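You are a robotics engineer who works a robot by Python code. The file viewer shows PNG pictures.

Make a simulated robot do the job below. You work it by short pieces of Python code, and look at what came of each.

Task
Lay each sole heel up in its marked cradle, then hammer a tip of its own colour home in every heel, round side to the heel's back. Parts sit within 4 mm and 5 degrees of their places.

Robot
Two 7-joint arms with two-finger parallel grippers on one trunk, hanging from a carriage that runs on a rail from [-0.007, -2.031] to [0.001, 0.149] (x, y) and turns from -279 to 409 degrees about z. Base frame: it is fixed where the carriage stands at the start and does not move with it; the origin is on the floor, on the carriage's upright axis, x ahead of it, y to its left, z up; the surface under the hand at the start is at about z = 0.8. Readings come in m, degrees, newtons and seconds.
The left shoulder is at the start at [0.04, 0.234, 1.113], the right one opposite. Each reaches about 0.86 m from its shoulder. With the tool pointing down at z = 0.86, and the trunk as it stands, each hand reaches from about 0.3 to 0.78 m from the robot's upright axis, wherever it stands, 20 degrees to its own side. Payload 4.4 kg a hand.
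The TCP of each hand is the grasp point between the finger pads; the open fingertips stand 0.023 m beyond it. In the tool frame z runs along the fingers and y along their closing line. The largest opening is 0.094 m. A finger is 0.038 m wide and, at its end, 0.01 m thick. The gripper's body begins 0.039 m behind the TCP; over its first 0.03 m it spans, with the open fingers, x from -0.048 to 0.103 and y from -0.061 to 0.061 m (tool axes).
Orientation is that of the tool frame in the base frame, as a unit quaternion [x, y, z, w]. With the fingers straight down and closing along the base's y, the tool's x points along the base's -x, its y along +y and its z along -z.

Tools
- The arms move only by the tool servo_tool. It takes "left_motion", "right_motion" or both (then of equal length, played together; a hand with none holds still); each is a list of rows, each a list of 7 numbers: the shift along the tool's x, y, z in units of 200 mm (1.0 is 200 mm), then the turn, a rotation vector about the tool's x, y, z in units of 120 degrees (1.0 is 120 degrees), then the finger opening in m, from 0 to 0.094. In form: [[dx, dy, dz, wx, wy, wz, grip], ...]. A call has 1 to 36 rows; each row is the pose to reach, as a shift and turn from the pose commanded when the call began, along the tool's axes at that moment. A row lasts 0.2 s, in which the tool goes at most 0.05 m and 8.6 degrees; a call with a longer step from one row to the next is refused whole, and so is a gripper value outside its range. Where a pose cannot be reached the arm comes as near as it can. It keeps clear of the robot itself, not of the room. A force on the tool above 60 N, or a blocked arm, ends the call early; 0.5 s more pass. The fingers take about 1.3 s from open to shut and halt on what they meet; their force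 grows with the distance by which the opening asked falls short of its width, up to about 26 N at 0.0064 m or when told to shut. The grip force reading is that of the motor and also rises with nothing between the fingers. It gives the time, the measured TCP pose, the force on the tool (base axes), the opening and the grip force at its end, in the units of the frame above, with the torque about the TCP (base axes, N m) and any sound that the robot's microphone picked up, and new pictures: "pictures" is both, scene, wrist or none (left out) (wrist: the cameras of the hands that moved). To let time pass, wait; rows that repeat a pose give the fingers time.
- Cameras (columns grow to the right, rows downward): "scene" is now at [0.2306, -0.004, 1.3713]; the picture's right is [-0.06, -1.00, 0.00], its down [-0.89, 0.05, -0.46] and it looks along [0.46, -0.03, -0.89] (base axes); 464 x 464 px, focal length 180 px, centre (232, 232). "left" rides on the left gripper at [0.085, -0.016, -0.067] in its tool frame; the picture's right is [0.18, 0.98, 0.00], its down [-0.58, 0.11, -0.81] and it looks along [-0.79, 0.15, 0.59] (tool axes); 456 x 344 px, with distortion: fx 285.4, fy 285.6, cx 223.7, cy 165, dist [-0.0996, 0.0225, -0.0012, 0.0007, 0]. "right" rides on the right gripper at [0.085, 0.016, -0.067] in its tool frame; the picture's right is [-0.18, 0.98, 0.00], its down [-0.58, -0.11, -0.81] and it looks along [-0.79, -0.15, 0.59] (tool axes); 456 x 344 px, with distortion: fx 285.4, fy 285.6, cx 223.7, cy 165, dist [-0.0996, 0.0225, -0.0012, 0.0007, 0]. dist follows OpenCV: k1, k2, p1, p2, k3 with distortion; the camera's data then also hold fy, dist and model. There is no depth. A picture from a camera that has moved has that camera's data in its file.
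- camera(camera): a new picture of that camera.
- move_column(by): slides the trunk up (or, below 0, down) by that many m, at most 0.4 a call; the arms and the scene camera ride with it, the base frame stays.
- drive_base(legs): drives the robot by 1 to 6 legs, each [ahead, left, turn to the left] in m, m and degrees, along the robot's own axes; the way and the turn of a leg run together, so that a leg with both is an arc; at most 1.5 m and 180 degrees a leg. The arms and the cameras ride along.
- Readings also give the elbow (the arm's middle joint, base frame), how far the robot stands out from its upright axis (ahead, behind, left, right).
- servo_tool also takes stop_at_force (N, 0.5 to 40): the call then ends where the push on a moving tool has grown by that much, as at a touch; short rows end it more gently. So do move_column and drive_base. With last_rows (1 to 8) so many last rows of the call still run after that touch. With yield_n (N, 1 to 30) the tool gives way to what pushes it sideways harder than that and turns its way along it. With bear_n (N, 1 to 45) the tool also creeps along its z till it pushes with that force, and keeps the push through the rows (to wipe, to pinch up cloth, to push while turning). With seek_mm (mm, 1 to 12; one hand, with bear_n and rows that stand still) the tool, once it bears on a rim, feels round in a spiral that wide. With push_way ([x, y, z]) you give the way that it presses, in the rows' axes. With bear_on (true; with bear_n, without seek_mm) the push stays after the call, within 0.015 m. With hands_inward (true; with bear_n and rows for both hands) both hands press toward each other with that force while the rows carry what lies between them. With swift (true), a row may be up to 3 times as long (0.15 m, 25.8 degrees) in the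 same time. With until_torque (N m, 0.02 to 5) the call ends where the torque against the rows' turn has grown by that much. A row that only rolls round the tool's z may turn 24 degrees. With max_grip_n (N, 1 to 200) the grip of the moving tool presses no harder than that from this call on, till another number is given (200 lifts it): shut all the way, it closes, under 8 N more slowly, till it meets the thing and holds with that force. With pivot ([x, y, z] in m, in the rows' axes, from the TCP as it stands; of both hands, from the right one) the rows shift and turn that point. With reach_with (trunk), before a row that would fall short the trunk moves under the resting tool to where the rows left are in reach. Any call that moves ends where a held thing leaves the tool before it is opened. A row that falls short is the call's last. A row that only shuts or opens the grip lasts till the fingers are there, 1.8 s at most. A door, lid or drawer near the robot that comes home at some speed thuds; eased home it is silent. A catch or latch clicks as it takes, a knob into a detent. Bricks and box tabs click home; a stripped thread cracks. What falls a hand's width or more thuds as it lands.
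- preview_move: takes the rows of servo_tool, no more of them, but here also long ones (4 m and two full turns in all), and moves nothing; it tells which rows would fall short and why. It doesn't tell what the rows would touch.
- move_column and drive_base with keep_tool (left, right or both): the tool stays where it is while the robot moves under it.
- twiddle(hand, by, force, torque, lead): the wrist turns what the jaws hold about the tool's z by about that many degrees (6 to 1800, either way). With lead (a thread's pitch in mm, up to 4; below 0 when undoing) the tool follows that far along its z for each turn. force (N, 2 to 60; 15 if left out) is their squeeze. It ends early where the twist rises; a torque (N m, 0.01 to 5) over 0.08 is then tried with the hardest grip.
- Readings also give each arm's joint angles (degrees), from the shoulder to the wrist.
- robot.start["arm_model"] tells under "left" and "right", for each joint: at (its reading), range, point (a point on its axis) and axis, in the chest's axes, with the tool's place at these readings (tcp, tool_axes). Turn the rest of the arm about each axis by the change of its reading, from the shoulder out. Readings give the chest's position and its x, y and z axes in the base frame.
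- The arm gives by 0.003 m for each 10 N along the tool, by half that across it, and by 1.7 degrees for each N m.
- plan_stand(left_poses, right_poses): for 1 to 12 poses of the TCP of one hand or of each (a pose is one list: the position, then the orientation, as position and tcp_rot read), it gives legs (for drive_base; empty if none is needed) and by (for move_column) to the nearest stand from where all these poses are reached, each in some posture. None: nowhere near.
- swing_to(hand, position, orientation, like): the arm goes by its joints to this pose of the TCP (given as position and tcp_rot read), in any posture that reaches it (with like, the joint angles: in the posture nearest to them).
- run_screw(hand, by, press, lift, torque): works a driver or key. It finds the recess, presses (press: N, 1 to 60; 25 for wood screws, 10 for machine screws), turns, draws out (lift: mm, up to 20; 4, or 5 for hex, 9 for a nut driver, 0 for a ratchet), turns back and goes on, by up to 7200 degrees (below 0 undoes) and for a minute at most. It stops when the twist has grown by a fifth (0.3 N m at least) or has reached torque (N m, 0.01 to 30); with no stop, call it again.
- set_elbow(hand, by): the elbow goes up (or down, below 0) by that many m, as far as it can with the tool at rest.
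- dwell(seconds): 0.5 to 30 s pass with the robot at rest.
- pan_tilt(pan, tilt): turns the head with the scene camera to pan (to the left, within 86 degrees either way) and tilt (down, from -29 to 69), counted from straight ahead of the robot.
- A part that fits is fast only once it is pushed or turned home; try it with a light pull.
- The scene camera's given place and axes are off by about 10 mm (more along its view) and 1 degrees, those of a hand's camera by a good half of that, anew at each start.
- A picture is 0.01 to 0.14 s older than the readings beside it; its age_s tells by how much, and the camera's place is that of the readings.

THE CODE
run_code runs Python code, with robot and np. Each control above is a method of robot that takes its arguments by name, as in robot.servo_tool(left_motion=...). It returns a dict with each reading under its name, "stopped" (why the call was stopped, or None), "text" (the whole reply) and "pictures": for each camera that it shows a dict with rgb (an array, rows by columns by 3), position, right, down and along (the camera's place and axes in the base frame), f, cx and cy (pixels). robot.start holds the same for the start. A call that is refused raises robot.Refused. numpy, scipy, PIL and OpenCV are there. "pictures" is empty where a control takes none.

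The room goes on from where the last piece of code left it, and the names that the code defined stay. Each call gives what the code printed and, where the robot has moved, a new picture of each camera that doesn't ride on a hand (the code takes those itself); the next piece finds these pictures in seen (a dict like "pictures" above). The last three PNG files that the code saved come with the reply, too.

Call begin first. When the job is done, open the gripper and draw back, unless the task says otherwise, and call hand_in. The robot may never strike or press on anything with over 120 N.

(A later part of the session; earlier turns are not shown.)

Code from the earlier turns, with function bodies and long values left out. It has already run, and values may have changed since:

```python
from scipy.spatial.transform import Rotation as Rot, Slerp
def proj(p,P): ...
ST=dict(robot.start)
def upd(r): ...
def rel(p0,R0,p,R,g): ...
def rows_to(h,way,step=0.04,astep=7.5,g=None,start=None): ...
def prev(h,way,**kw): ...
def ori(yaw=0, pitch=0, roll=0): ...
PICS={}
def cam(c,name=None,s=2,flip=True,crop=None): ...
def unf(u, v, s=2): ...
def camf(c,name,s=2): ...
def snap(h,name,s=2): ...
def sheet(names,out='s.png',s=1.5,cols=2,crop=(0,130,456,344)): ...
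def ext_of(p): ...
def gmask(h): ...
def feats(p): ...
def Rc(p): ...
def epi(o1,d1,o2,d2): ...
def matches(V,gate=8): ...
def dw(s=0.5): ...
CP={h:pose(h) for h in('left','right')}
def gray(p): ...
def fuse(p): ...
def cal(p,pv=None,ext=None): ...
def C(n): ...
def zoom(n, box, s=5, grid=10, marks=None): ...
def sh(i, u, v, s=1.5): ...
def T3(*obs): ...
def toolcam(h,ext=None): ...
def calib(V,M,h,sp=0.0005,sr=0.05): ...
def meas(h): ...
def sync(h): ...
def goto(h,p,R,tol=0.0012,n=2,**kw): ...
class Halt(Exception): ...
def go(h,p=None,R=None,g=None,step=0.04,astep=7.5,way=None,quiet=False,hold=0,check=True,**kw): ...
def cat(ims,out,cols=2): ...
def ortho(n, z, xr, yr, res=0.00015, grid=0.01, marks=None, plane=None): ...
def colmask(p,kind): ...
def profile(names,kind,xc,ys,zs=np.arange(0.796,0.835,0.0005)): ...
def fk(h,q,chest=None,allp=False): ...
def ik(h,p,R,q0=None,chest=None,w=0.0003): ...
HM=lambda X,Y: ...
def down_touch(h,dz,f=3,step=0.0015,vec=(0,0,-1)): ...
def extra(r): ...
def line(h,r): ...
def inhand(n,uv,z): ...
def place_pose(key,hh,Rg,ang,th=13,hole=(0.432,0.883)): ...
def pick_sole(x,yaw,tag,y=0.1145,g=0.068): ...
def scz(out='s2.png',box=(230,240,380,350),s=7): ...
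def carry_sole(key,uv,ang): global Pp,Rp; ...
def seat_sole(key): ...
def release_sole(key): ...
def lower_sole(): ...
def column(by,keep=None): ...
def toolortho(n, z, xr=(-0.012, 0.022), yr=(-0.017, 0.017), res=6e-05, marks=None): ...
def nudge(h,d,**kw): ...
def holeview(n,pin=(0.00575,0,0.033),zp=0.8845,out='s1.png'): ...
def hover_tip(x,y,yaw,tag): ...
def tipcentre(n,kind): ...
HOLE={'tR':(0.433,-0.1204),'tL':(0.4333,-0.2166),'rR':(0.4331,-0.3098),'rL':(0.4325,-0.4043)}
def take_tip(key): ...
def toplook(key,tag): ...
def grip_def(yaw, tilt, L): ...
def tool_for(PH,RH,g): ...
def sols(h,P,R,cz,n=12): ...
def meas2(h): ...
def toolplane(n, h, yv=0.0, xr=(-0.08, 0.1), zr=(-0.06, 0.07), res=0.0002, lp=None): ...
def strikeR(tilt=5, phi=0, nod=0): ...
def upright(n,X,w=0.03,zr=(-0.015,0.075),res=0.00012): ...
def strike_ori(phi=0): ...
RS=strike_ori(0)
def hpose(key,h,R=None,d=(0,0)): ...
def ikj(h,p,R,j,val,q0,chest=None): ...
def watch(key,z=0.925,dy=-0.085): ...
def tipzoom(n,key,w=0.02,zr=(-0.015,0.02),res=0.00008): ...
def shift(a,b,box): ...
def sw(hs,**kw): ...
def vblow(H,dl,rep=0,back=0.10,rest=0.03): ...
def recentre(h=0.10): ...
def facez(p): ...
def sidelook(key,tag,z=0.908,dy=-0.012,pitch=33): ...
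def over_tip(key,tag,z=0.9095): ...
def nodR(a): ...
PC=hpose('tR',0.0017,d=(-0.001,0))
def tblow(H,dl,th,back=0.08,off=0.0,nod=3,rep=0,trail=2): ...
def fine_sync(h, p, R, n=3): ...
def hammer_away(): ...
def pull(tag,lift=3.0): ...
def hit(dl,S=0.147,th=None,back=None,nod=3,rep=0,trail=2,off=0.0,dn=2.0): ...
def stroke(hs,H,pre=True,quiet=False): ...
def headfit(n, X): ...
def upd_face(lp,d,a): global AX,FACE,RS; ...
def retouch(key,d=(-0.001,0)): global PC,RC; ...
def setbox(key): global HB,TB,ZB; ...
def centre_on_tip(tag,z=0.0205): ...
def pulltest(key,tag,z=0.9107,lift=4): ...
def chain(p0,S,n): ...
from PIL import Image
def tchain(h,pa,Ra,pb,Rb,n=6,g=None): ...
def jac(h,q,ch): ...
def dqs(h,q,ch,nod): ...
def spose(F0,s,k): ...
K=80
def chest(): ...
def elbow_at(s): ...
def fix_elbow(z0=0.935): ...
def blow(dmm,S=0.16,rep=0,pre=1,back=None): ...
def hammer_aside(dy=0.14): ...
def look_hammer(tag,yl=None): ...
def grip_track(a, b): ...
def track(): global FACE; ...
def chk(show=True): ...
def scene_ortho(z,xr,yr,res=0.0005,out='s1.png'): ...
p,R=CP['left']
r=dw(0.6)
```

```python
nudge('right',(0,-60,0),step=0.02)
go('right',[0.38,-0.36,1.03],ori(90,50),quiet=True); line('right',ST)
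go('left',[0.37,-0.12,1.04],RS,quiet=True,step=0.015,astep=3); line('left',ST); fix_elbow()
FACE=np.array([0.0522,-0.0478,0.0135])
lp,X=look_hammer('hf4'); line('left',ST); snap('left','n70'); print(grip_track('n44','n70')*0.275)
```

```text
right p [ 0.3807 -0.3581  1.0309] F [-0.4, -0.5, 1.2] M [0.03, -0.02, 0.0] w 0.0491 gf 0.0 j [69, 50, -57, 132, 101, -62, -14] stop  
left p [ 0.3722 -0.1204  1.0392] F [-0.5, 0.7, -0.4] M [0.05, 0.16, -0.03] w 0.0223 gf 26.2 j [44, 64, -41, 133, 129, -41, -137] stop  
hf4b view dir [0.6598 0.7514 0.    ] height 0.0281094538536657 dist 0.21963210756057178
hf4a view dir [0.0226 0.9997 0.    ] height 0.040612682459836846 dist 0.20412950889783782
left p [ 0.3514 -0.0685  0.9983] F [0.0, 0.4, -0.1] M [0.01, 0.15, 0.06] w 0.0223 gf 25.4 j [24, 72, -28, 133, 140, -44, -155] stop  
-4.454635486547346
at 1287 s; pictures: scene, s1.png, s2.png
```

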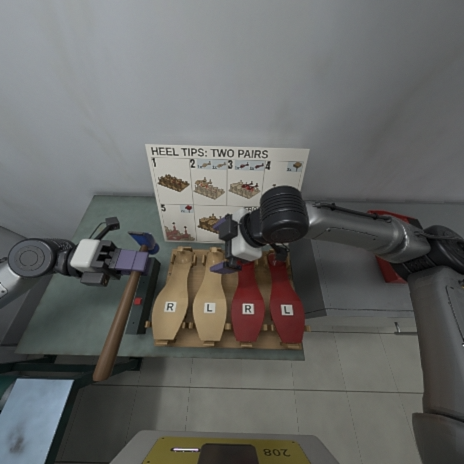

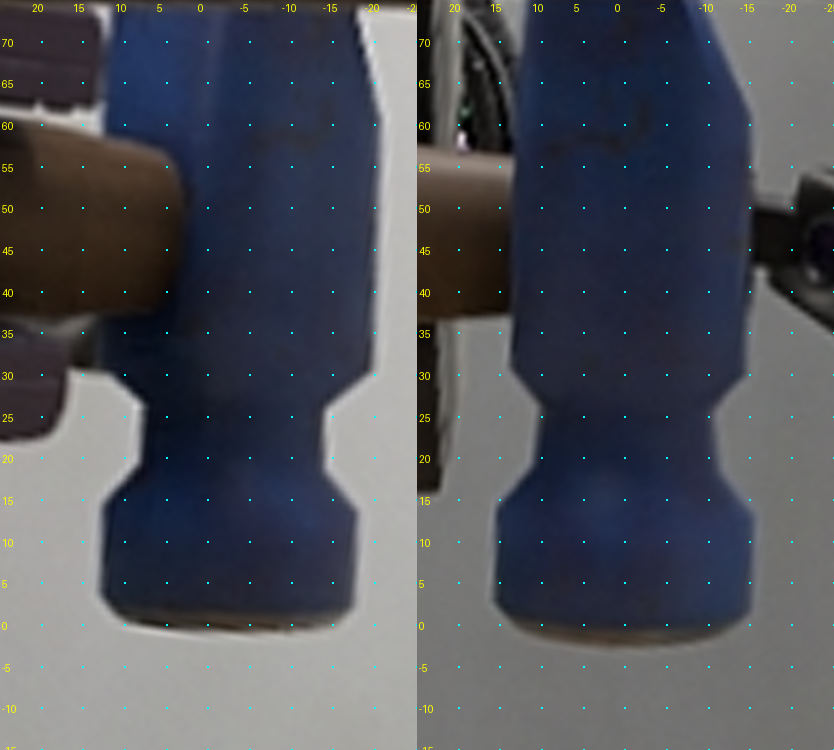

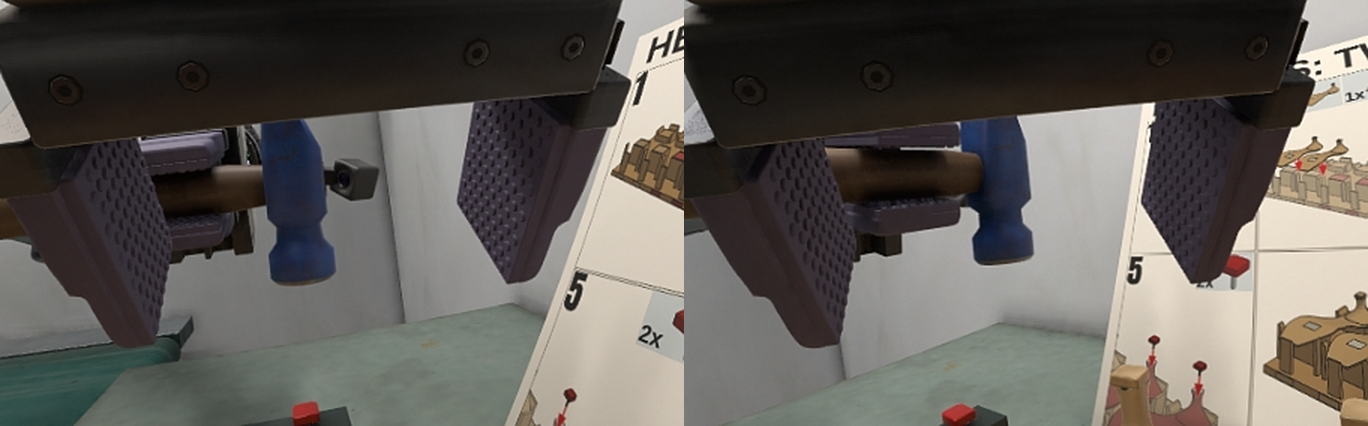

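```python
upd_face(lp,(-0.3,-4.3,-0.8),(0.029,-0.024)); FZ=(FACE.copy(),'n70')
hammer_aside()
go('right',[0.42,-0.17,0.975],ori(20,0),g=0.06,quiet=True)
a=toplook('tR','tk1')
pulltest('tR','y11')
b=toplook('tR','tk2'); cat([a,b],'s2.png')
```

```text
[ 0.0519 -0.0478  0.0179] [ 0.0258  0.9856 -0.1671] [ 0.0049 -0.9859 -0.1671]
left p [0.367  0.0189 1.0185] F [0.3, 0.8, 0.2] M [0.02, 0.19, -0.03] w 0.0223 gf 26.3 j [3, 70, 2, 123, 146, -63, -159] stop  
[0.0796, 0.3182, 0.9711]
sync [0.  0.3 1.4] [-0.09 -0.03  0.29]
[ 0.4371 -0.1188  0.9102] -0.6499999999999986 14.7
(np.float64(0.5), np.float64(14.8))
right p [ 0.4372 -0.1201  0.9117] F [-1.4, -0.2, 0.1] M [-0.03, -0.02, -0.01] w 0.0145 gf 6.9 j [86, -4, -88, 87, 86, -92, 90] stop  
right p [ 0.4373 -0.1197  0.9158] F [0.3, -0.1, 1.2] M [-0.01, 0.03, 0.0] w 0.0145 gf 6.2 j [86, -4, -87, 87, 86, -92, 90] stop
at 1316 s; pictures: scene, s1.png, s2.png
```

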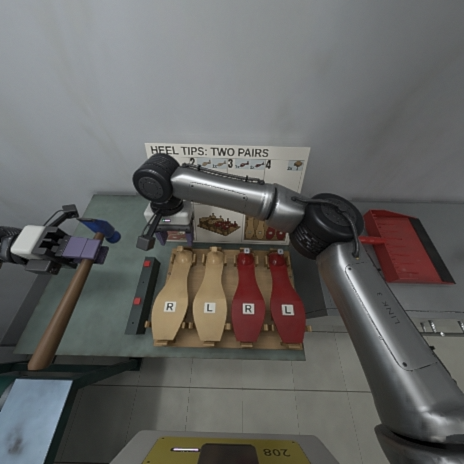

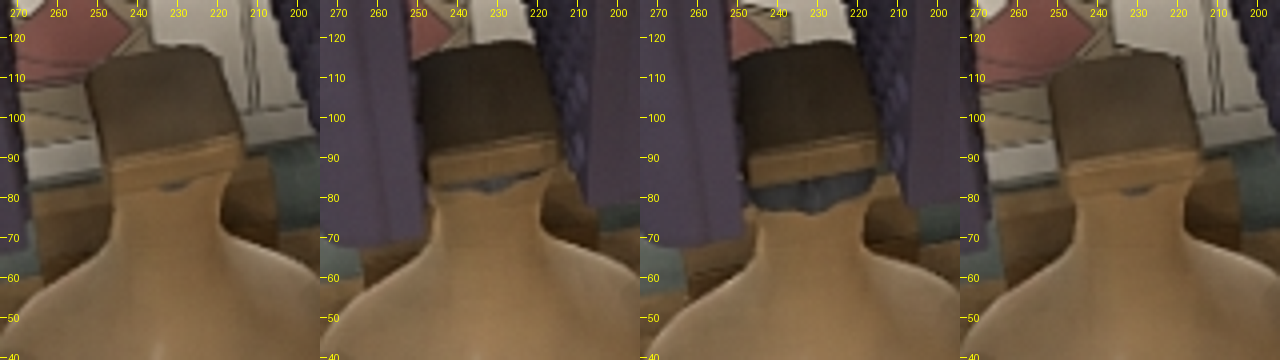

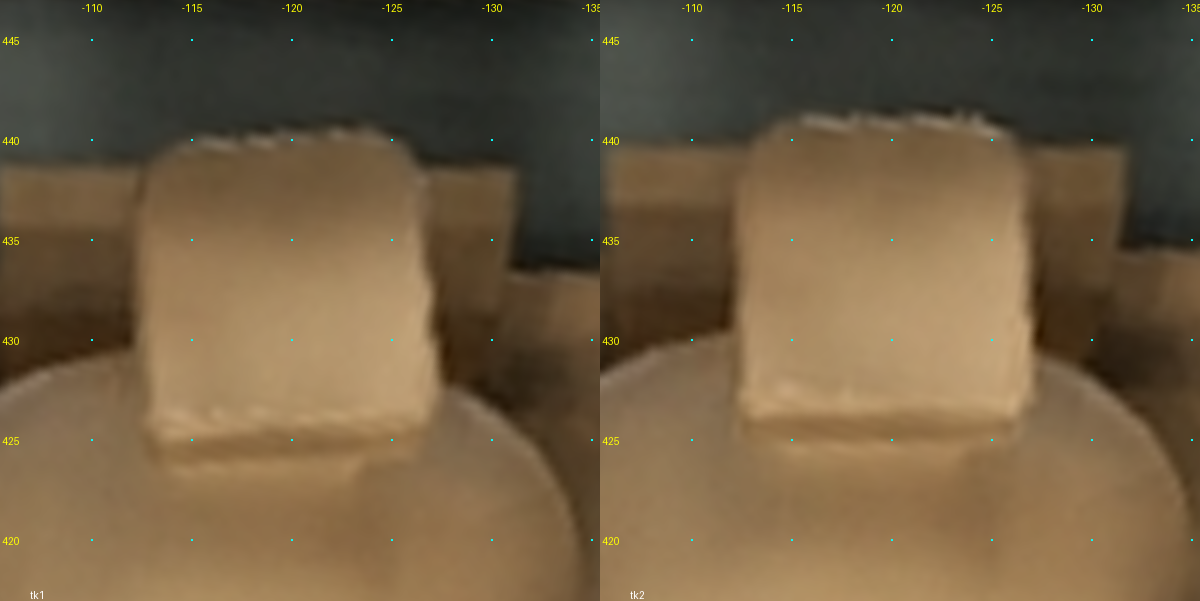

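```python
BN=[71,71]; snap('left','n71'); print('creep',track())
go('right',[0.42,-0.27,0.985],ori(60,20),g=0.094,quiet=True); go('right',[0.42,-0.27,0.985],ori(90,30),quiet=True)
go('left',hpose('tR',0.08),RS,quiet=True,step=0.02); fix_elbow()
go('left',hpose('tR',0.03),RS,quiet=True,step=0.015)
watch('tR'); BN=[72,72]; snap('left','n72'); print('creep',track())
f=retouch('tR',d=(0.001,0.0)); F0=PC+RS.apply(FACE); snap('right','w12')
cat([upright('w12',np.array([*HOLE['tR'],0.889]),0.025,(-0.02,0.04),0.0001)],'s1.png')
p=CP['right'][0]; go('right',[0.42,-0.23,0.96],None,quiet=True); go('right',[0.43,-0.23,1.04],ori(0,0),g=0.0,quiet=True); dw(); line('right',ST)
print(robot.preview_move(right_motion=rows_to('right',[([0.433,-0.12,1.04],ori(0,0)),([0.433,-0.12,1.0],ori(0,0))],0.04,7.5,start=CP['right']))['text'][:400])
go('right',[0.42,-0.21,1.02],ori(90,30),g=0.094,quiet=True); dw(); snap('right','w13')
cat([upright('w13',np.array([*HOLE['tR'],0.889]),0.03,(0.04,0.125),0.00012)],'s2.png')
```

```text
creep -0.0
creep -0.0
sync [ 2.1 -1.4 -0.8] [ 0.13  0.19 -0.24]
left p [ 0.3808 -0.1113  0.9374] F [-0.6, 0.6, -0.5] M [-0.01, 0.0, 0.0] w 0.0223 gf 26.4 j [28, 61, -39, 127, 130, -42, -157] stop stopped in row 13 (left hand): the force on the tool changed by as much as was asked; the  
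contact face [ 0.434  -0.1203  0.8887] off mm [1.  0.1] rot [-0.3 -0.3  0.2]
w12 view dir [0.1231 0.9924 0.    ] height 0.056057048345370175 dist 0.19272308604214036
right p [ 0.4317 -0.2255  1.042 ] F [0.4, -0.1, 0.7] M [0.02, 0.04, 0.0] w 0.0398 gf 0.1 j [98, 11, -80, 101, 100, -99, 91] stop  
every row is in reach
w13 view dir [0.1207 0.9927 0.    ] height 0.14918349523137242 dist 0.19717454263151316
at 1342 s; pictures: scene, s1.png, s2.png
```

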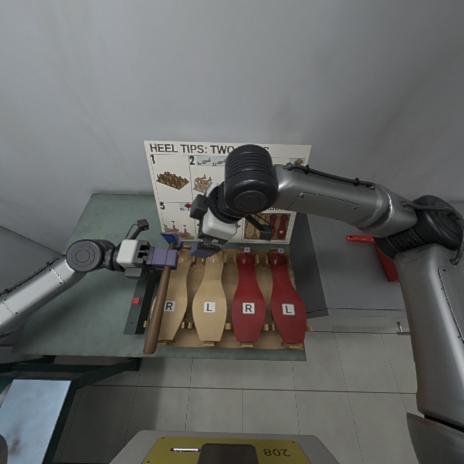

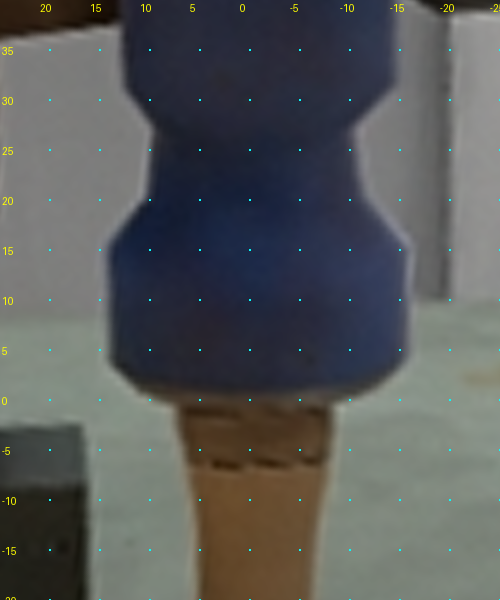

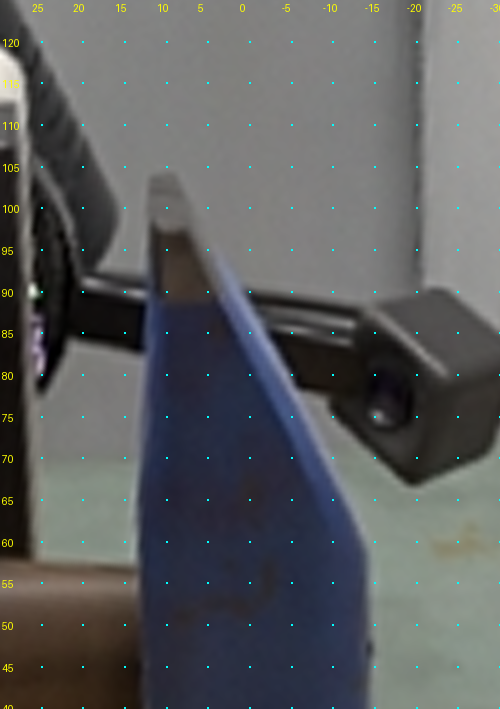

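```python
nudge('left',(0,0,3),step=0.002); nudge('left',(4.5,0,0),step=0.002); nudge('left',(0,0,-4.5),step=0.001); dw(); line('left',ST)
go('right',[0.428,-0.20,1.04],ori(0,0),g=0.0,max_grip_n=200,quiet=True); go('right',None,None,g=0.0,quiet=True); dw(1.0)
fine_sync('right',[0.428,-0.1204,1.025],ori(0,0))
r=down_touch('right',0.02,f=3,step=0.001); 
for i in range(12):
    nudge('right',(0,0,-2.0 if ST['right_ft_force'][2]<40 else -1.0),step=0.001); r=dw(0.6)
    print(i,'R z',r['right_position'][2],r['right_ft_force'],r['right_moment'],r['right_grip_width'],'L',r['left_ft_force'],r['left_moment'],extra(r))
    if r['right_ft_force'][2]>48 or np.hypot(*r['right_ft_force'][:2])>14: break
snap('left','n73'); sheet(['n72','n73'],'s1.png',crop=(0,60,456,344))
```

```text
left p [ 0.3844 -0.1103  0.9354] F [-0.4, -0.5, 2.1] M [-0.04, -0.16, 0.0] w 0.0223 gf 25.9 j [28, 61, -38, 127, 130, -42, -156] stop  
sync [-0.1  3.9  1.2] [ 0.06  0.1  -0.19]
right p [ 0.4287 -0.1178  1.0131] F [0.1, -1.4, 1.2] M [0.0, 0.0, -0.02] w 0.0 gf 18.3 j [98, -5, -84, 86, 98, -96, 91] stop stopped in row 17 (right hand): the force on the tool changed by as much as was asked; the 
0 R z 1.013 [1.3, 0.2, 5.1] [-0.04, -0.02, 0.02] 0.0 L [-2.1, 0.9, -0.2] [-0.06, -0.13, 0.02] []
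1 R z 1.0136 [-0.8, -2.3, 7.1] [-0.14, 0.02, 0.04] 0.0 L [-0.2, 1.0, 0.7] [-0.11, -0.01, -0.03] []
2 R z 1.0135 [0.5, -0.9, 13.5] [-0.11, -0.01, -0.01] 0.0 L [-2.8, 0.5, 0.2] [-0.02, -0.01, 0.0] []
3 R z 1.0134 [-0.3, -0.9, 15.9] [-0.17, 0.03, -0.02] 0.0 L [-2.8, 1.2, -0.6] [0.0, 0.0, 0.0] []
4 R z 1.0133 [-0.3, -1.5, 21.1] [-0.18, 0.01, 0.03] 0.0 L [-2.0, -0.4, 0.5] [0.01, 0.03, -0.01] []
5 R z 1.0121 [-1.4, -2.8, 25.1] [-0.23, 0.04, -0.02] 0.0 L [-1.5, -0.3, -0.3] [-0.02, 0.08, 0.01] []
6 R z 1.012 [-1.6, -1.8, 26.6] [-0.2, 0.08, 0.0] 0.0 L [-2.3, 0.4, 0.2] [-0.02, 0.14, 0.02] []
7 R z 1.012 [-0.4, -1.1, 31.3] [-0.22, 0.01, -0.05] 0.0 L [-2.4, -0.8, 0.3] [0.07, 0.1, 0.01] []
8 R z 1.0112 [-1.4, -1.2, 35.1] [-0.25, 0.08, -0.07] 0.0 L [-1.6, -0.3, -0.7] [0.02, 0.07, 0.02] []
9 R z 1.0112 [-1.0, -0.9, 39.9] [-0.24, 0.04, -0.02] 0.0 L [-2.9, -0.7, 0.0] [0.06, 0.07, -0.04] []
10 R z 1.0111 [-1.8, -3.3, 46.5] [-0.36, 0.08, 0.02] 0.0 L [-2.8, 0.7, 0.1] [-0.07, 0.17, 0.04] []
11 R z 1.0111 [-2.0, -1.5, 48.4] [-0.34, 0.12, -0.01] 0.0 L [-2.3, -0.6, 0.2] [-0.02, 0.07, 0.04] []
at 1374 s; pictures: scene, s1.png
```

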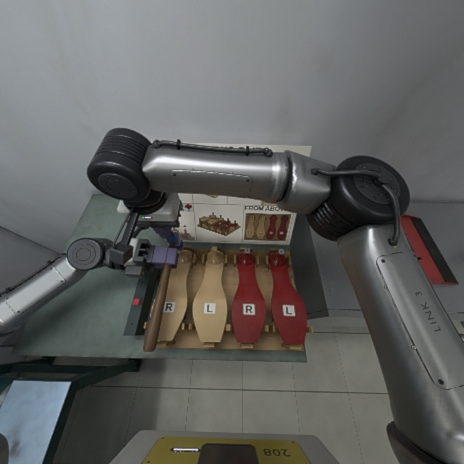

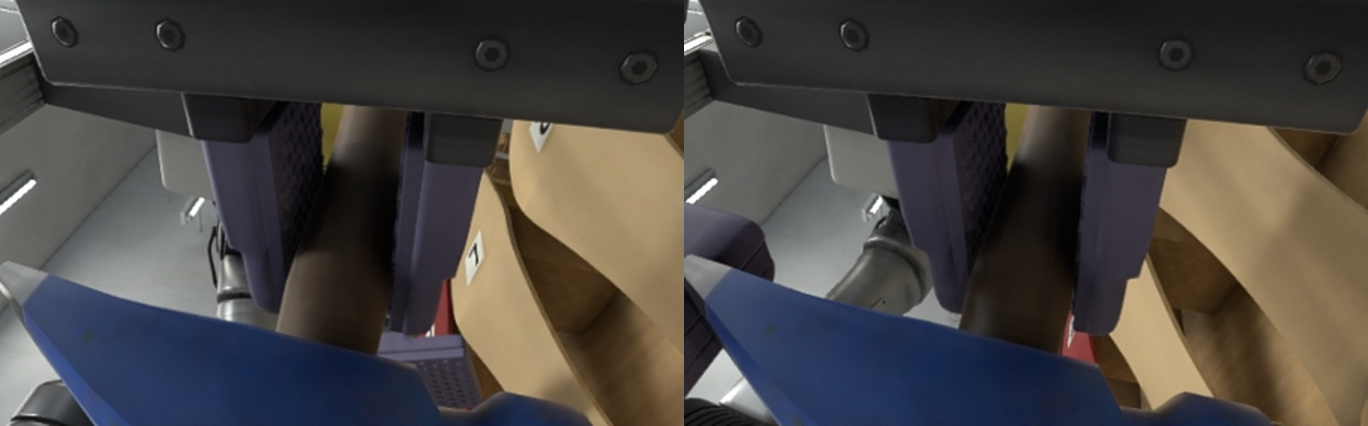

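```python
for i in range(6):
    nudge('left',(0,0,-2.0),step=0.001); r=dw(0.5)
    print(i,'R z',r['right_position'][2],r['right_ft_force'],'L',r['left_position'][2],r['left_ft_force'],r['left_moment'],r['left_grip_width'],extra(r))
    if r['left_moment'][1]<-0.8: break
for i in range(4):
    if ST['right_ft_force'][2]>52: break
    nudge('right',(0,0,-1.0),step=0.001); r=dw(0.5); print('R z',r['right_position'][2],r['right_ft_force'],'L',r['left_ft_force'],extra(r))
r=dw(1.5); print(r['right_ft_force'],r['left_ft_force'],extra(r))
go('left',np.r_[CP['left'][0][:2],PC[2]-0.001],None,step=0.002,quiet=True,check=False)
go('right',[0.428,-0.1204,1.04],None,step=0.004,quiet=True,check=False); line('right',ST)
go('right',[0.42,-0.23,1.03],ori(20,0),g=0.06,quiet=True)
go('left',PC+[0,0,0.07],RS,quiet=True,step=0.01,check=False); BN=[74,74]; snap('left','n74'); print(track())
hammer_aside()
a=toplook('tR','tk3')
pulltest('tR','y12')
b=toplook('tR','tk4'); cat([a,b],'s2.png')
```

```text
0 R z 1.0111 [-2.4, -2.5, 47.7] L 0.936 [-3.0, -0.3, 2.7] [-0.01, 0.03, 0.01] 0.0222 []
1 R z 1.0131 [-3.6, -2.1, 48.9] L 0.9342 [-4.8, 0.6, 9.1] [-0.02, -0.09, -0.03] 0.0222 []
2 R z 1.013 [-5.2, -1.1, 47.8] L 0.9342 [-3.8, 0.4, 10.3] [0.0, -0.05, -0.06] 0.0222 []
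3 R z 1.0127 [-6.6, -1.1, 48.1] L 0.9333 [-6.9, 0.4, 12.2] [0.03, -0.04, -0.07] 0.0223 []
4 R z 1.0126 [-8.8, -0.7, 47.7] L 0.9328 [-5.0, 0.5, 19.9] [-0.07, -0.2, -0.09] 0.0223 []
5 R z 1.0136 [-9.6, -0.6, 47.9] L 0.9325 [-4.9, -0.7, 22.5] [-0.1, -0.33, -0.1] 0.0223 []
R z 1.0136 [-10.0, -0.6, 46.7] L [-4.9, 0.0, 23.2] []
R z 1.0135 [-8.4, 0.4, 50.7] L [-6.4, 0.0, 21.6] []
R z 1.0135 [-7.7, -1.4, 53.0] L [-6.6, 0.0, 22.1] []
[-7.9, -1.5, 52.1] [-5.9, -0.7, 21.7] []
right p [ 0.4259 -0.1211  1.0426] F [0.5, -0.1, -0.1] M [0.01, 0.01, -0.01] w 0.0 gf 18.6 j [100, -4, -82, 86, 100, -98, 91] stop  
0.5
left p [0.3604 0.0229 1.0171] F [-0.4, -0.4, -0.5] M [0.03, 0.18, -0.02] w 0.0222 gf 25.9 j [2, 66, 8, 124, 143, -66, -153] stop  
[0.0772, 0.3082, 0.9332]
sync [0.2 0.5 2.2] [ 0.29 -0.17 -0.01]
[ 0.4387 -0.1198  0.9096] 0.5 16.0
(np.float64(0.5500000000000007), np.float64(15.9))
right p [ 0.4388 -0.1195  0.9096] F [0.1, -2.1, 0.0] M [-0.04, 0.03, -0.01] w 0.0145 gf 6.5 j [89, -4, -91, 87, 89, -89, 90] stop  
right p [ 0.4377 -0.1185  0.9129] F [0.1, -1.3, 1.2] M [-0.01, -0.07, -0.02] w 0.0145 gf 6.9 j [90, -4, -91, 87, 90, -89, 90] stop
at 1421 s; pictures: scene, s1.png, s2.png
```

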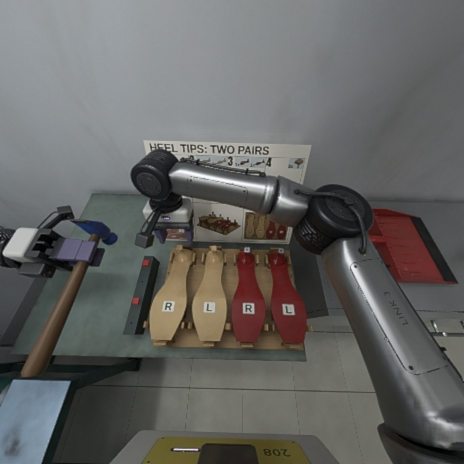

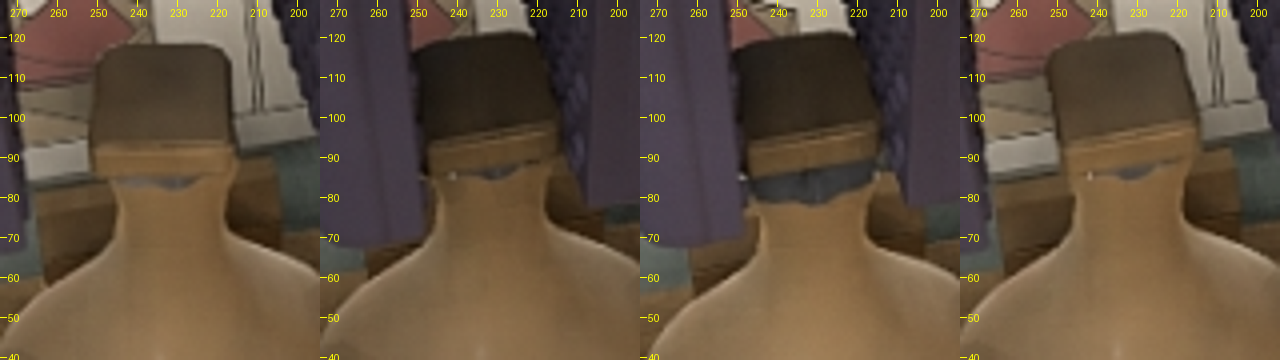

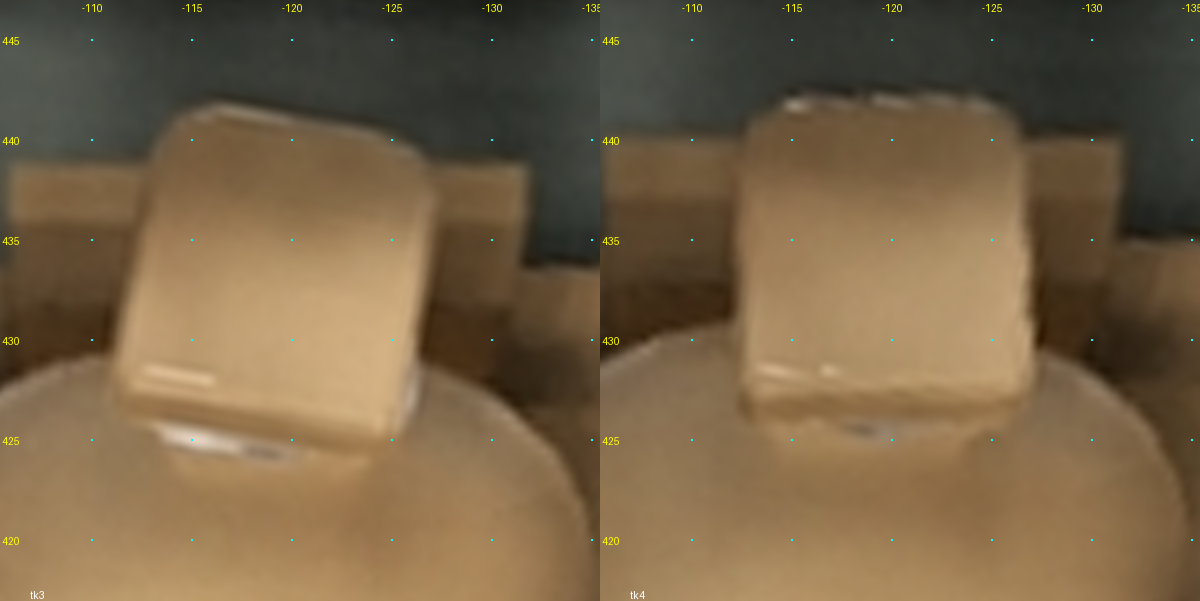

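```python
def contact_sheet(names,out,cols=4,s=0.75):
    from PIL import ImageDraw
    ims=[]
    for n in names:
        im=Image.fromarray(PICS[n]['rgb']).rotate(180).crop((0,100,456,344)); im=im.resize((int(456*s),int(244*s))); ImageDraw.Draw(im).text((3,3),n,fill='yellow'); ims.append(im)
    cat(ims,out,cols)
contact_sheet(['a','b','r1','r2','l1']+['a%d'%i for i in range(1,9)]+['b%d'%i for i in range(1,9)]+['c1','c2','c3'],'s1.png')
Image.fromarray(robot.start['pictures']['scene']['rgb']).resize((1160,1160),Image.LANCZOS).save('s2.png')
```

```text
at 1421 s; pictures: s1.png, s2.png
```

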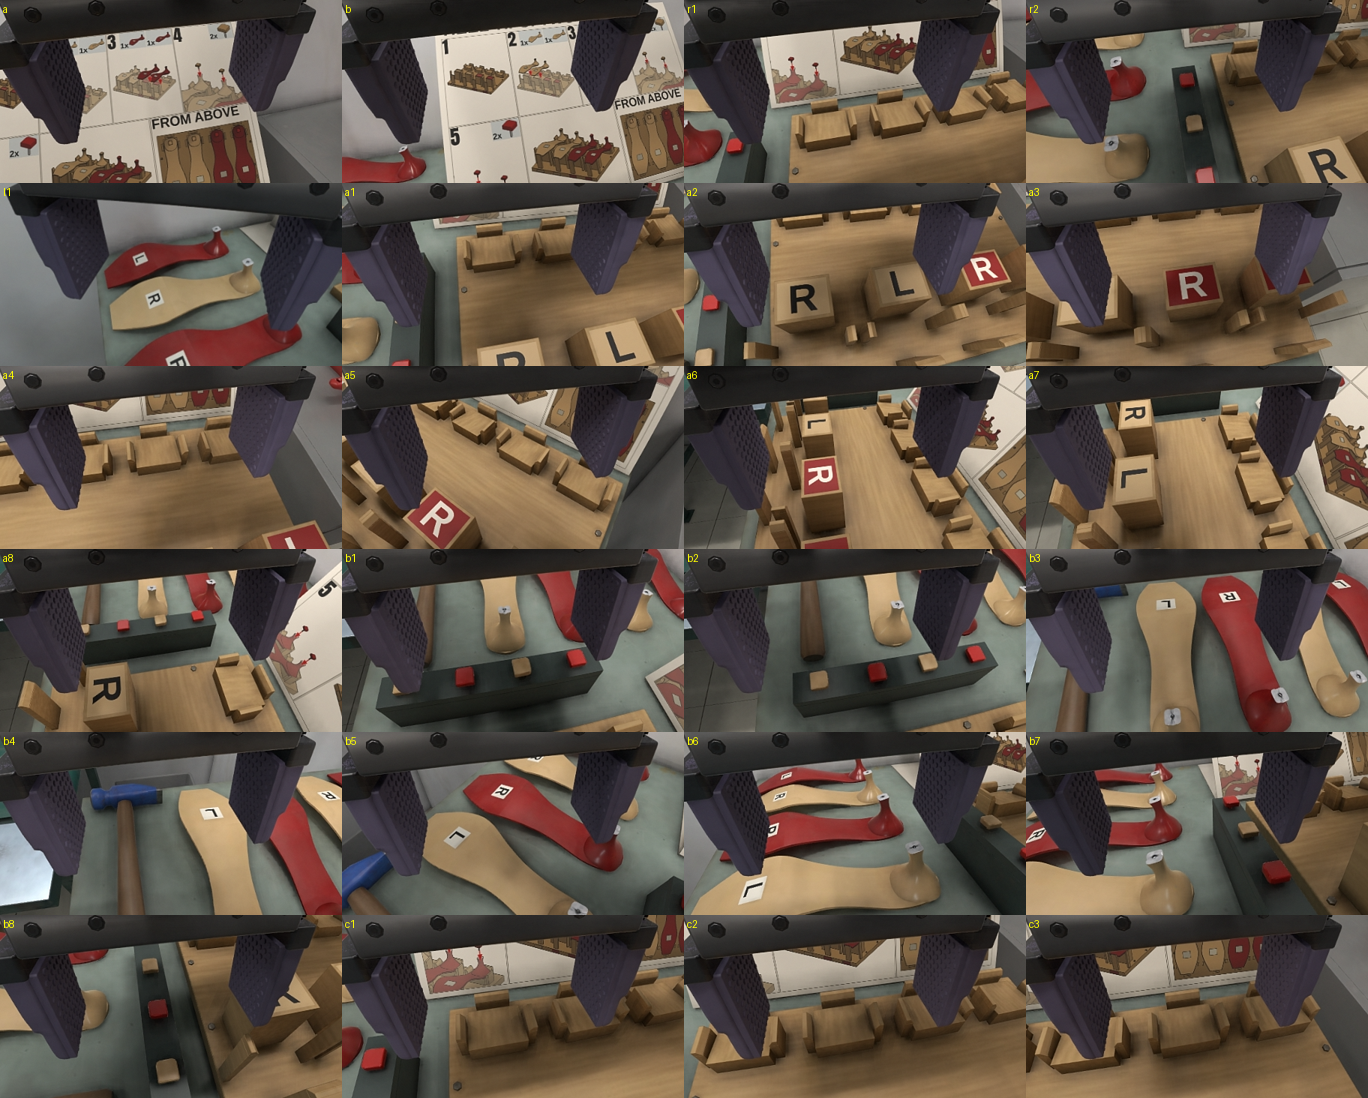

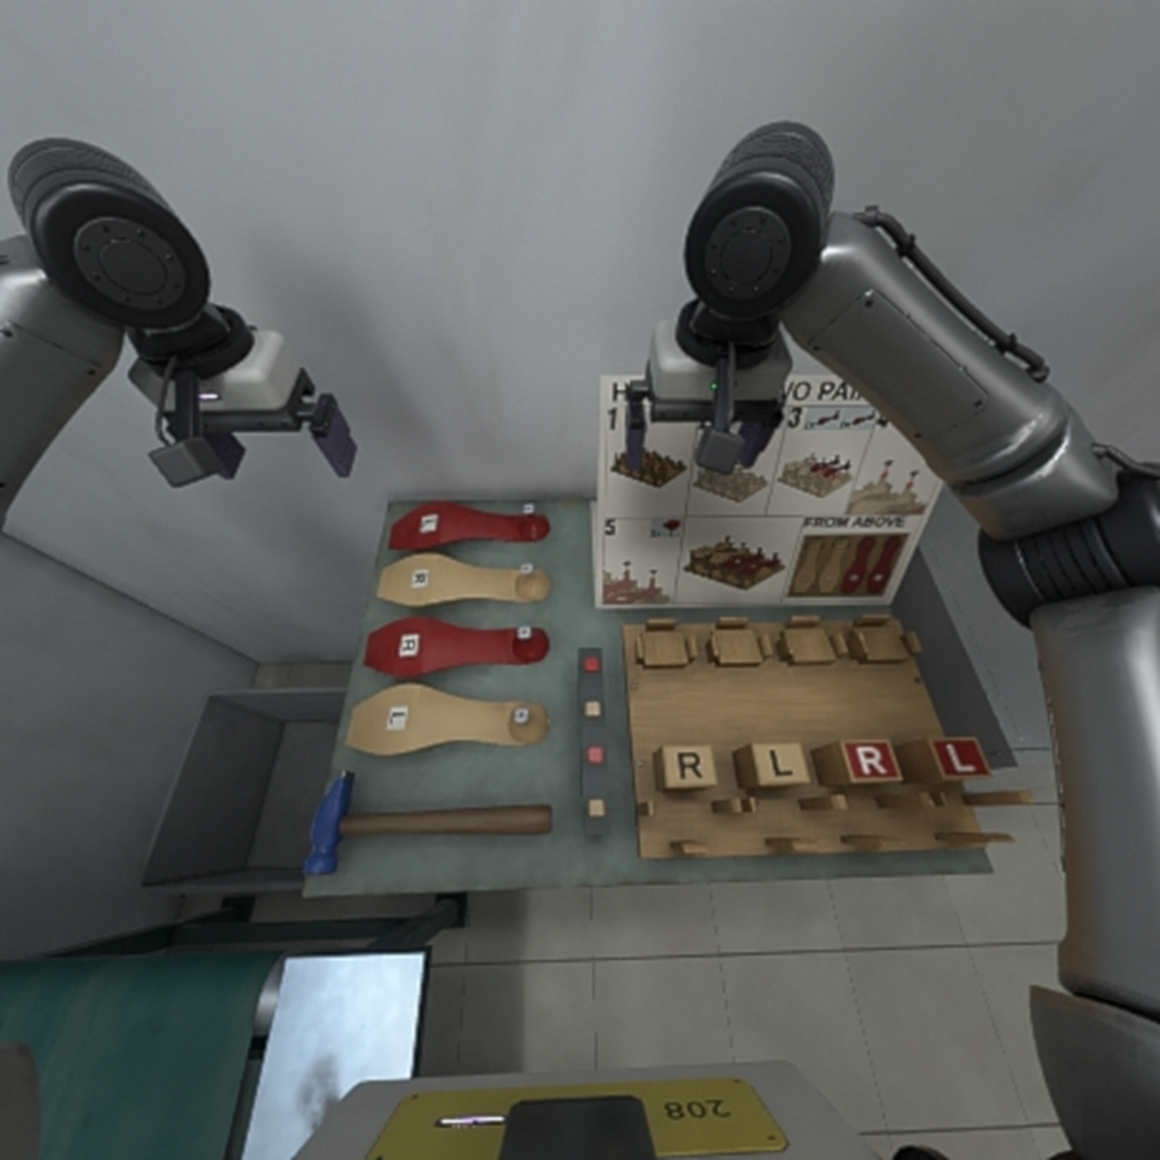

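```python
go('right',[0.42,-0.36,0.99],ori(60,20),g=0.094,quiet=True)
go('left',*spose(F0,0.115,K),quiet=True,step=0.02); fix_elbow()
column(0.2); F1=F0+[0,0,0.2]
go('left',*spose(F1,0.118,K),quiet=True,hold=1); line('left',ST); print(ST['left_elbow'])
for S,n in ((0.16,8),(0.16,2),(0.05,2)):
    p0,R0=CP['left']; rows=[rel(p0,R0,*spose(F1,s,K),0.0) for s in [0.118-S,0.118]*n]
    t0=ST['time']; r=upd(robot.servo_tool(left_motion=rows,swift=True)); print(S,'rows',0.4*n,'dt',round(r['time']-t0,2),extra(r),ST['left_elbow']); line('left',r)
    dz=1.18-ST['left_elbow'][2]
    if dz>0.01: upd(robot.set_elbow(hand='left',by=min(dz,0.15)))
BN=[75,75]; snap('left','n75'); print(track())
```

```text
[-0.0012, -0.2656, 1.2859] []
left p [ 0.3722 -0.1085  1.2425] F [0.3, 0.3, -5.3] M [0.01, 0.13, 0.02] w 0.0223 gf 25.8 j [40, 65, -35, 134, 130, -41, -147] stop  
right p [ 0.4201 -0.3596  1.1856] F [0.6, -0.2, 0.2] M [-0.01, -0.04, 0.01] w 0.0932 gf 0.0 j [87, 41, -77, 127, 86, -83, 26] stop  
left p [ 0.373  -0.111   1.2466] F [-1.0, -0.3, -5.2] M [0.08, 0.14, 0.07] w 0.0223 gf 26.4 j [42, 64, -35, 134, 129, -41, -146] stop  
[0.1817, 0.2952, 1.1665]
0.16 rows 3.2 dt 4.8 [] [0.1821, 0.2913, 1.1567]
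left p [ 0.3739 -0.1124  1.244 ] F [-0.2, -0.5, -5.1] M [0.05, 0.14, -0.01] w 0.0222 gf 25.9 j [39, 62, -32, 133, 128, -42, -145] stop  
0.16 rows 0.8 dt 1.5 [] [0.1906, 0.2847, 1.153]
left p [ 0.3773 -0.1178  1.249 ] F [0.1, -0.9, -3.8] M [0.01, 0.16, 0.05] w 0.0222 gf 26.7 j [41, 61, -33, 132, 126, -43, -143] stop  
0.05 rows 0.8 dt 1.8 [] [0.1845, 0.3011, 1.1847]
left p [ 0.3772 -0.1121  1.2466] F [0.3, 0.2, -4.3] M [0.02, 0.14, 0.02] w 0.0222 gf 25.8 j [46, 66, -41, 133, 132, -38, -150] stop  
0.2
at 1440 s; pictures: scene
```

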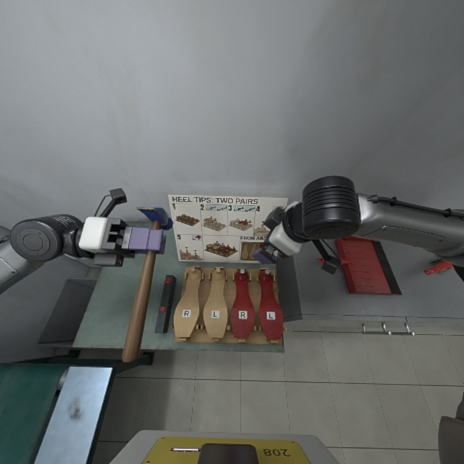

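```python
def ttest(S,k,dz,n=12,dy=0.0,top=0.118):
    F=F1+[0,dy,dz]
    go('left',*spose(F,top-S,k),quiet=True,hold=1,step=0.04); qa=np.array(ST['left_joint angles'])
    go('left',*spose(F,top,k),quiet=True,hold=1,step=0.04); qb=np.array(ST['left_joint angles'])
    p0,R0=CP['left']; rows=[rel(p0,R0,*spose(F,s,k),0.0) for s in [top-S,top]*n]
    t0=ST['time']; r=upd(robot.servo_tool(left_motion=rows,swift=True)); dt=r['time']-t0
    print('S',S,'k',k,'dz',dz,'rows',round(0.4*n,1),'dt',round(dt,1),'per row',round((dt-0.85)/(2*n),3),'dq',(qb-qa).round().tolist(),'q',np.round(r['left_joint angles']).tolist(),extra(r),ST['left_elbow'])
ttest(0.12,80,0); ttest(0.14,80,0); ttest(0.16,80,-0.07); ttest(0.168,140,-0.07)
BN=[76,76]; snap('left','n76'); print(track())
```

```text
S 0.12 k 80 dz 0 rows 4.8 dt 5.3 per row 0.185 dq [11.0, 3.0, 6.0, 6.0, -1.0, 0.0, 10.0] q [43.0, 64.0, -36.0, 135.0, 128.0, -40.0, -144.0] [] [0.1836, 0.2946, 1.1752]
S 0.14 k 80 dz 0 rows 4.8 dt 6.6 per row 0.24 dq [15.0, 4.0, 4.0, 8.0, -1.0, 2.0, 12.0] q [42.0, 64.0, -35.0, 134.0, 130.0, -41.0, -146.0] [] [0.18, 0.2984, 1.1726]
S 0.16 k 80 dz -0.07 rows 4.8 dt 6.2 per row 0.223 dq [9.0, 7.0, 8.0, 16.0, -2.0, 5.0, 13.0] q [22.0, 58.0, -27.0, 132.0, 122.0, -45.0, -154.0] [] [0.1509, 0.2776, 1.1035]
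S 0.168 k 140 dz -0.07 rows 4.8 dt 6.5 per row 0.235 dq [6.0, 7.0, 9.0, 17.0, -3.0, 6.0, 2.0] q [21.0, 58.0, -27.0, 133.0, 120.0, -43.0, -160.0] [] [0.1472, 0.2774, 1.102]
-0.8
at 1478 s; pictures: scene
```

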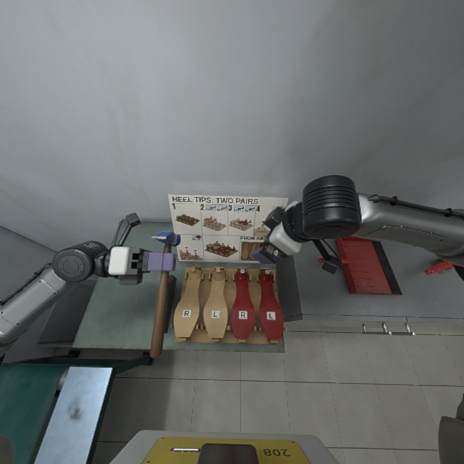

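```python
ims=[]
for n in ['z1','z2','v3','v4','y1','y2','y3','y4','y5','v1','v2','u4']:
    p=C(n); best=None
    for key in('tR','tL'):
        X=np.array([*HOLE[key],0.886]); d=np.linalg.norm(X-p['position']); uv=proj(p,X)[0]
        if 30<uv[0]<420 and 25<uv[1]<320 and (best is None or d<best[0]): best=(d,key,uv)
    if best:
        u,v=best[2].round().astype(int); print(n,best[1],round(best[0],3),(p['position']-[*HOLE[best[1]],0.884]).round(3)); ims.append(zoom(n,(u-28,v-24,u+28,v+22),6))
cat(ims,'s1.png',4)
```

```text
z1 tR 0.132 [-0.022 -0.123  0.044]
z2 tL 0.131 [-0.02  -0.121  0.046]
v3 tR 0.137 [-0.05   0.012  0.129]
v4 tL 0.139 [-0.051  0.012  0.131]
y1 tR 0.125 [-0.08   0.011  0.097]
y2 tR 0.124 [-0.082  0.013  0.095]
y3 tR 0.125 [-0.082  0.011  0.096]
y4 tR 0.128 [-0.083  0.012  0.099]
y5 tR 0.124 [-0.081  0.012  0.095]
v1 tR 0.134 [-0.049  0.012  0.126]
v2 tL 0.134 [-0.051  0.011  0.125]
u4 tL 0.151 [-0.08   0.013  0.129]
at 1478 s; pictures: s1.png
```

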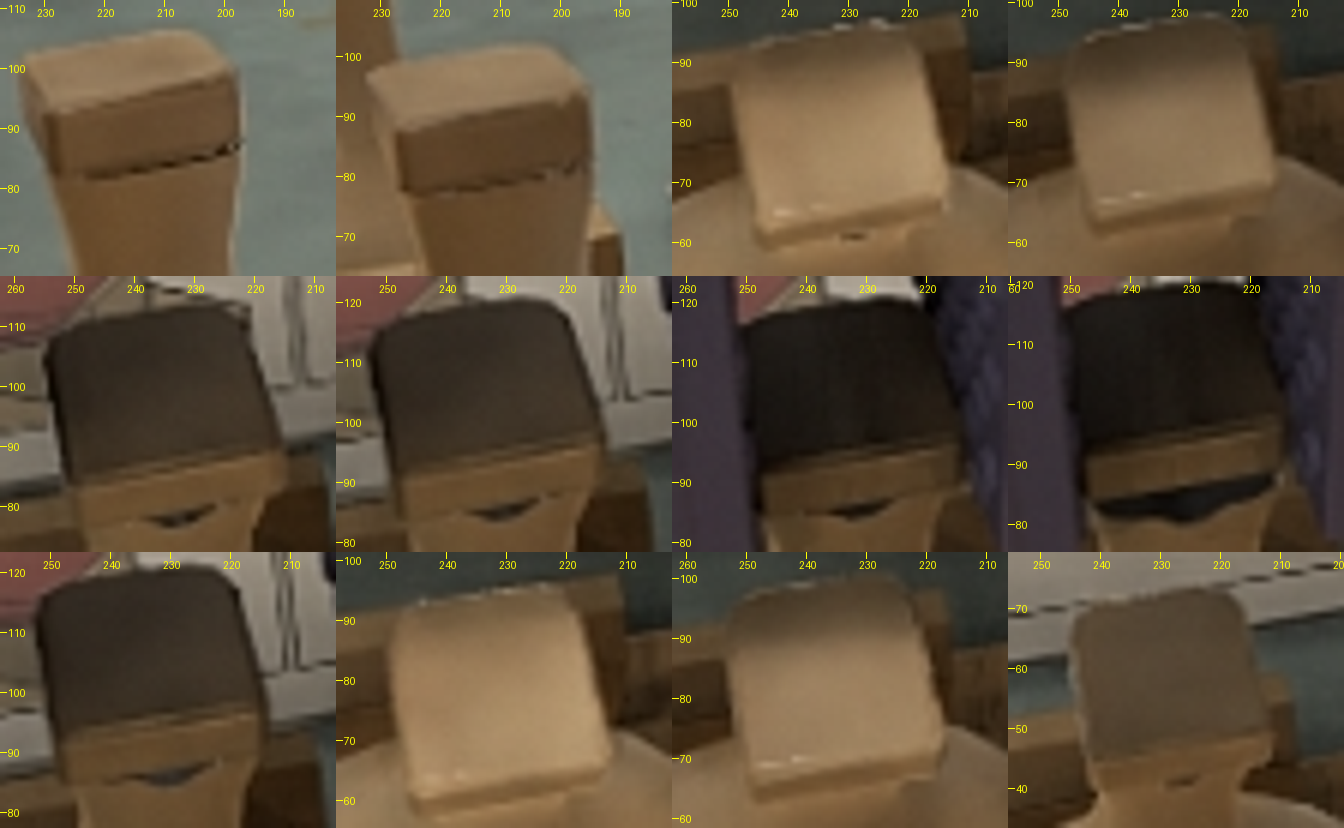

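```python
go('left',*spose(F1,0.06,K),quiet=True,step=0.03)
column(1.135-ST['chest position'][2])
go('left',hpose('tR',0.08),RS,quiet=True,step=0.02); fix_elbow(0.95)
go('left',hpose('tR',0.03),RS,quiet=True,step=0.015)
go('right',[0.42,-0.27,0.985],ori(90,30),quiet=True); watch('tR'); BN=[77,77]; snap('left','n77'); print('creep',track())
f=retouch('tR',d=(0.005,0.0)); F0=PC+RS.apply(FACE); snap('right','w14')
cat([upright('w14',np.array([*HOLE['tR'],0.889]),0.025,(-0.02,0.04),0.0001)],'s1.png')
go('right',[0.42,-0.23,0.96],None,quiet=True); go('right',[0.428,-0.21,1.04],ori(0,0),g=0.0,quiet=True); go('right',None,None,g=0.0,quiet=True); dw(0.8)
fine_sync('right',[0.427,-0.1204,1.025],ori(0,0))
r=down_touch('right',0.02,f=3,step=0.001); line('left',r)
```

```text
[-0.0009, -0.2656, 1.1366] []
left p [ 0.3738 -0.1099  1.0408] F [0.2, 0.0, -3.8] M [0.01, 0.19, -0.01] w 0.0222 gf 25.4 j [28, 59, -29, 131, 124, -45, -147] stop  
right p [ 0.4206 -0.3605  1.0367] F [-0.7, -0.1, -0.1] M [0.0, -0.01, -0.02] w 0.0932 gf 0.0 j [87, 41, -77, 127, 86, -82, 26] stop  
creep -0.8
sync [ 0.8 -2.1 -1.3] [ 0.08 -0.12  0.15]
left p [ 0.3839 -0.1117  0.9366] F [0.0, 0.5, -4.0] M [0.01, 0.16, 0.01] w 0.0222 gf 25.9 j [21, 57, -36, 123, 126, -45, -161] stop stopped in row 12 (left hand): the force on the tool changed by as much as was asked; the  
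contact face [ 0.438  -0.1213  0.8879] off mm [ 5.  -0.9] rot [ 0.  -0.2  0.1]
w14 view dir [0.1342 0.9909 0.    ] height 0.05415523602746053 dist 0.19578530398016045
sync [-2.2  1.8 -0. ] [ 0.08  0.03 -0.14]
right p [ 0.4235 -0.1204  1.0125] F [-1.2, -0.3, 0.6] M [0.02, 0.02, -0.02] w 0.0001 gf 20.5 j [90, -4, -82, 89, 90, -98, 93] stop stopped in row 14 (right hand): the force on the tool changed by as much as was asked; the 
left p [ 0.3839 -0.1117  0.9366] F [1.1, -0.7, -4.7] M [0.07, 0.17, -0.02] w 0.0222 gf 25.4 j [22, 57, -36, 123, 126, -45, -160] stop stopped in row 14 (right hand): the force on the tool changed by as much as was asked; the
at 1511 s; pictures: scene, s1.png
```

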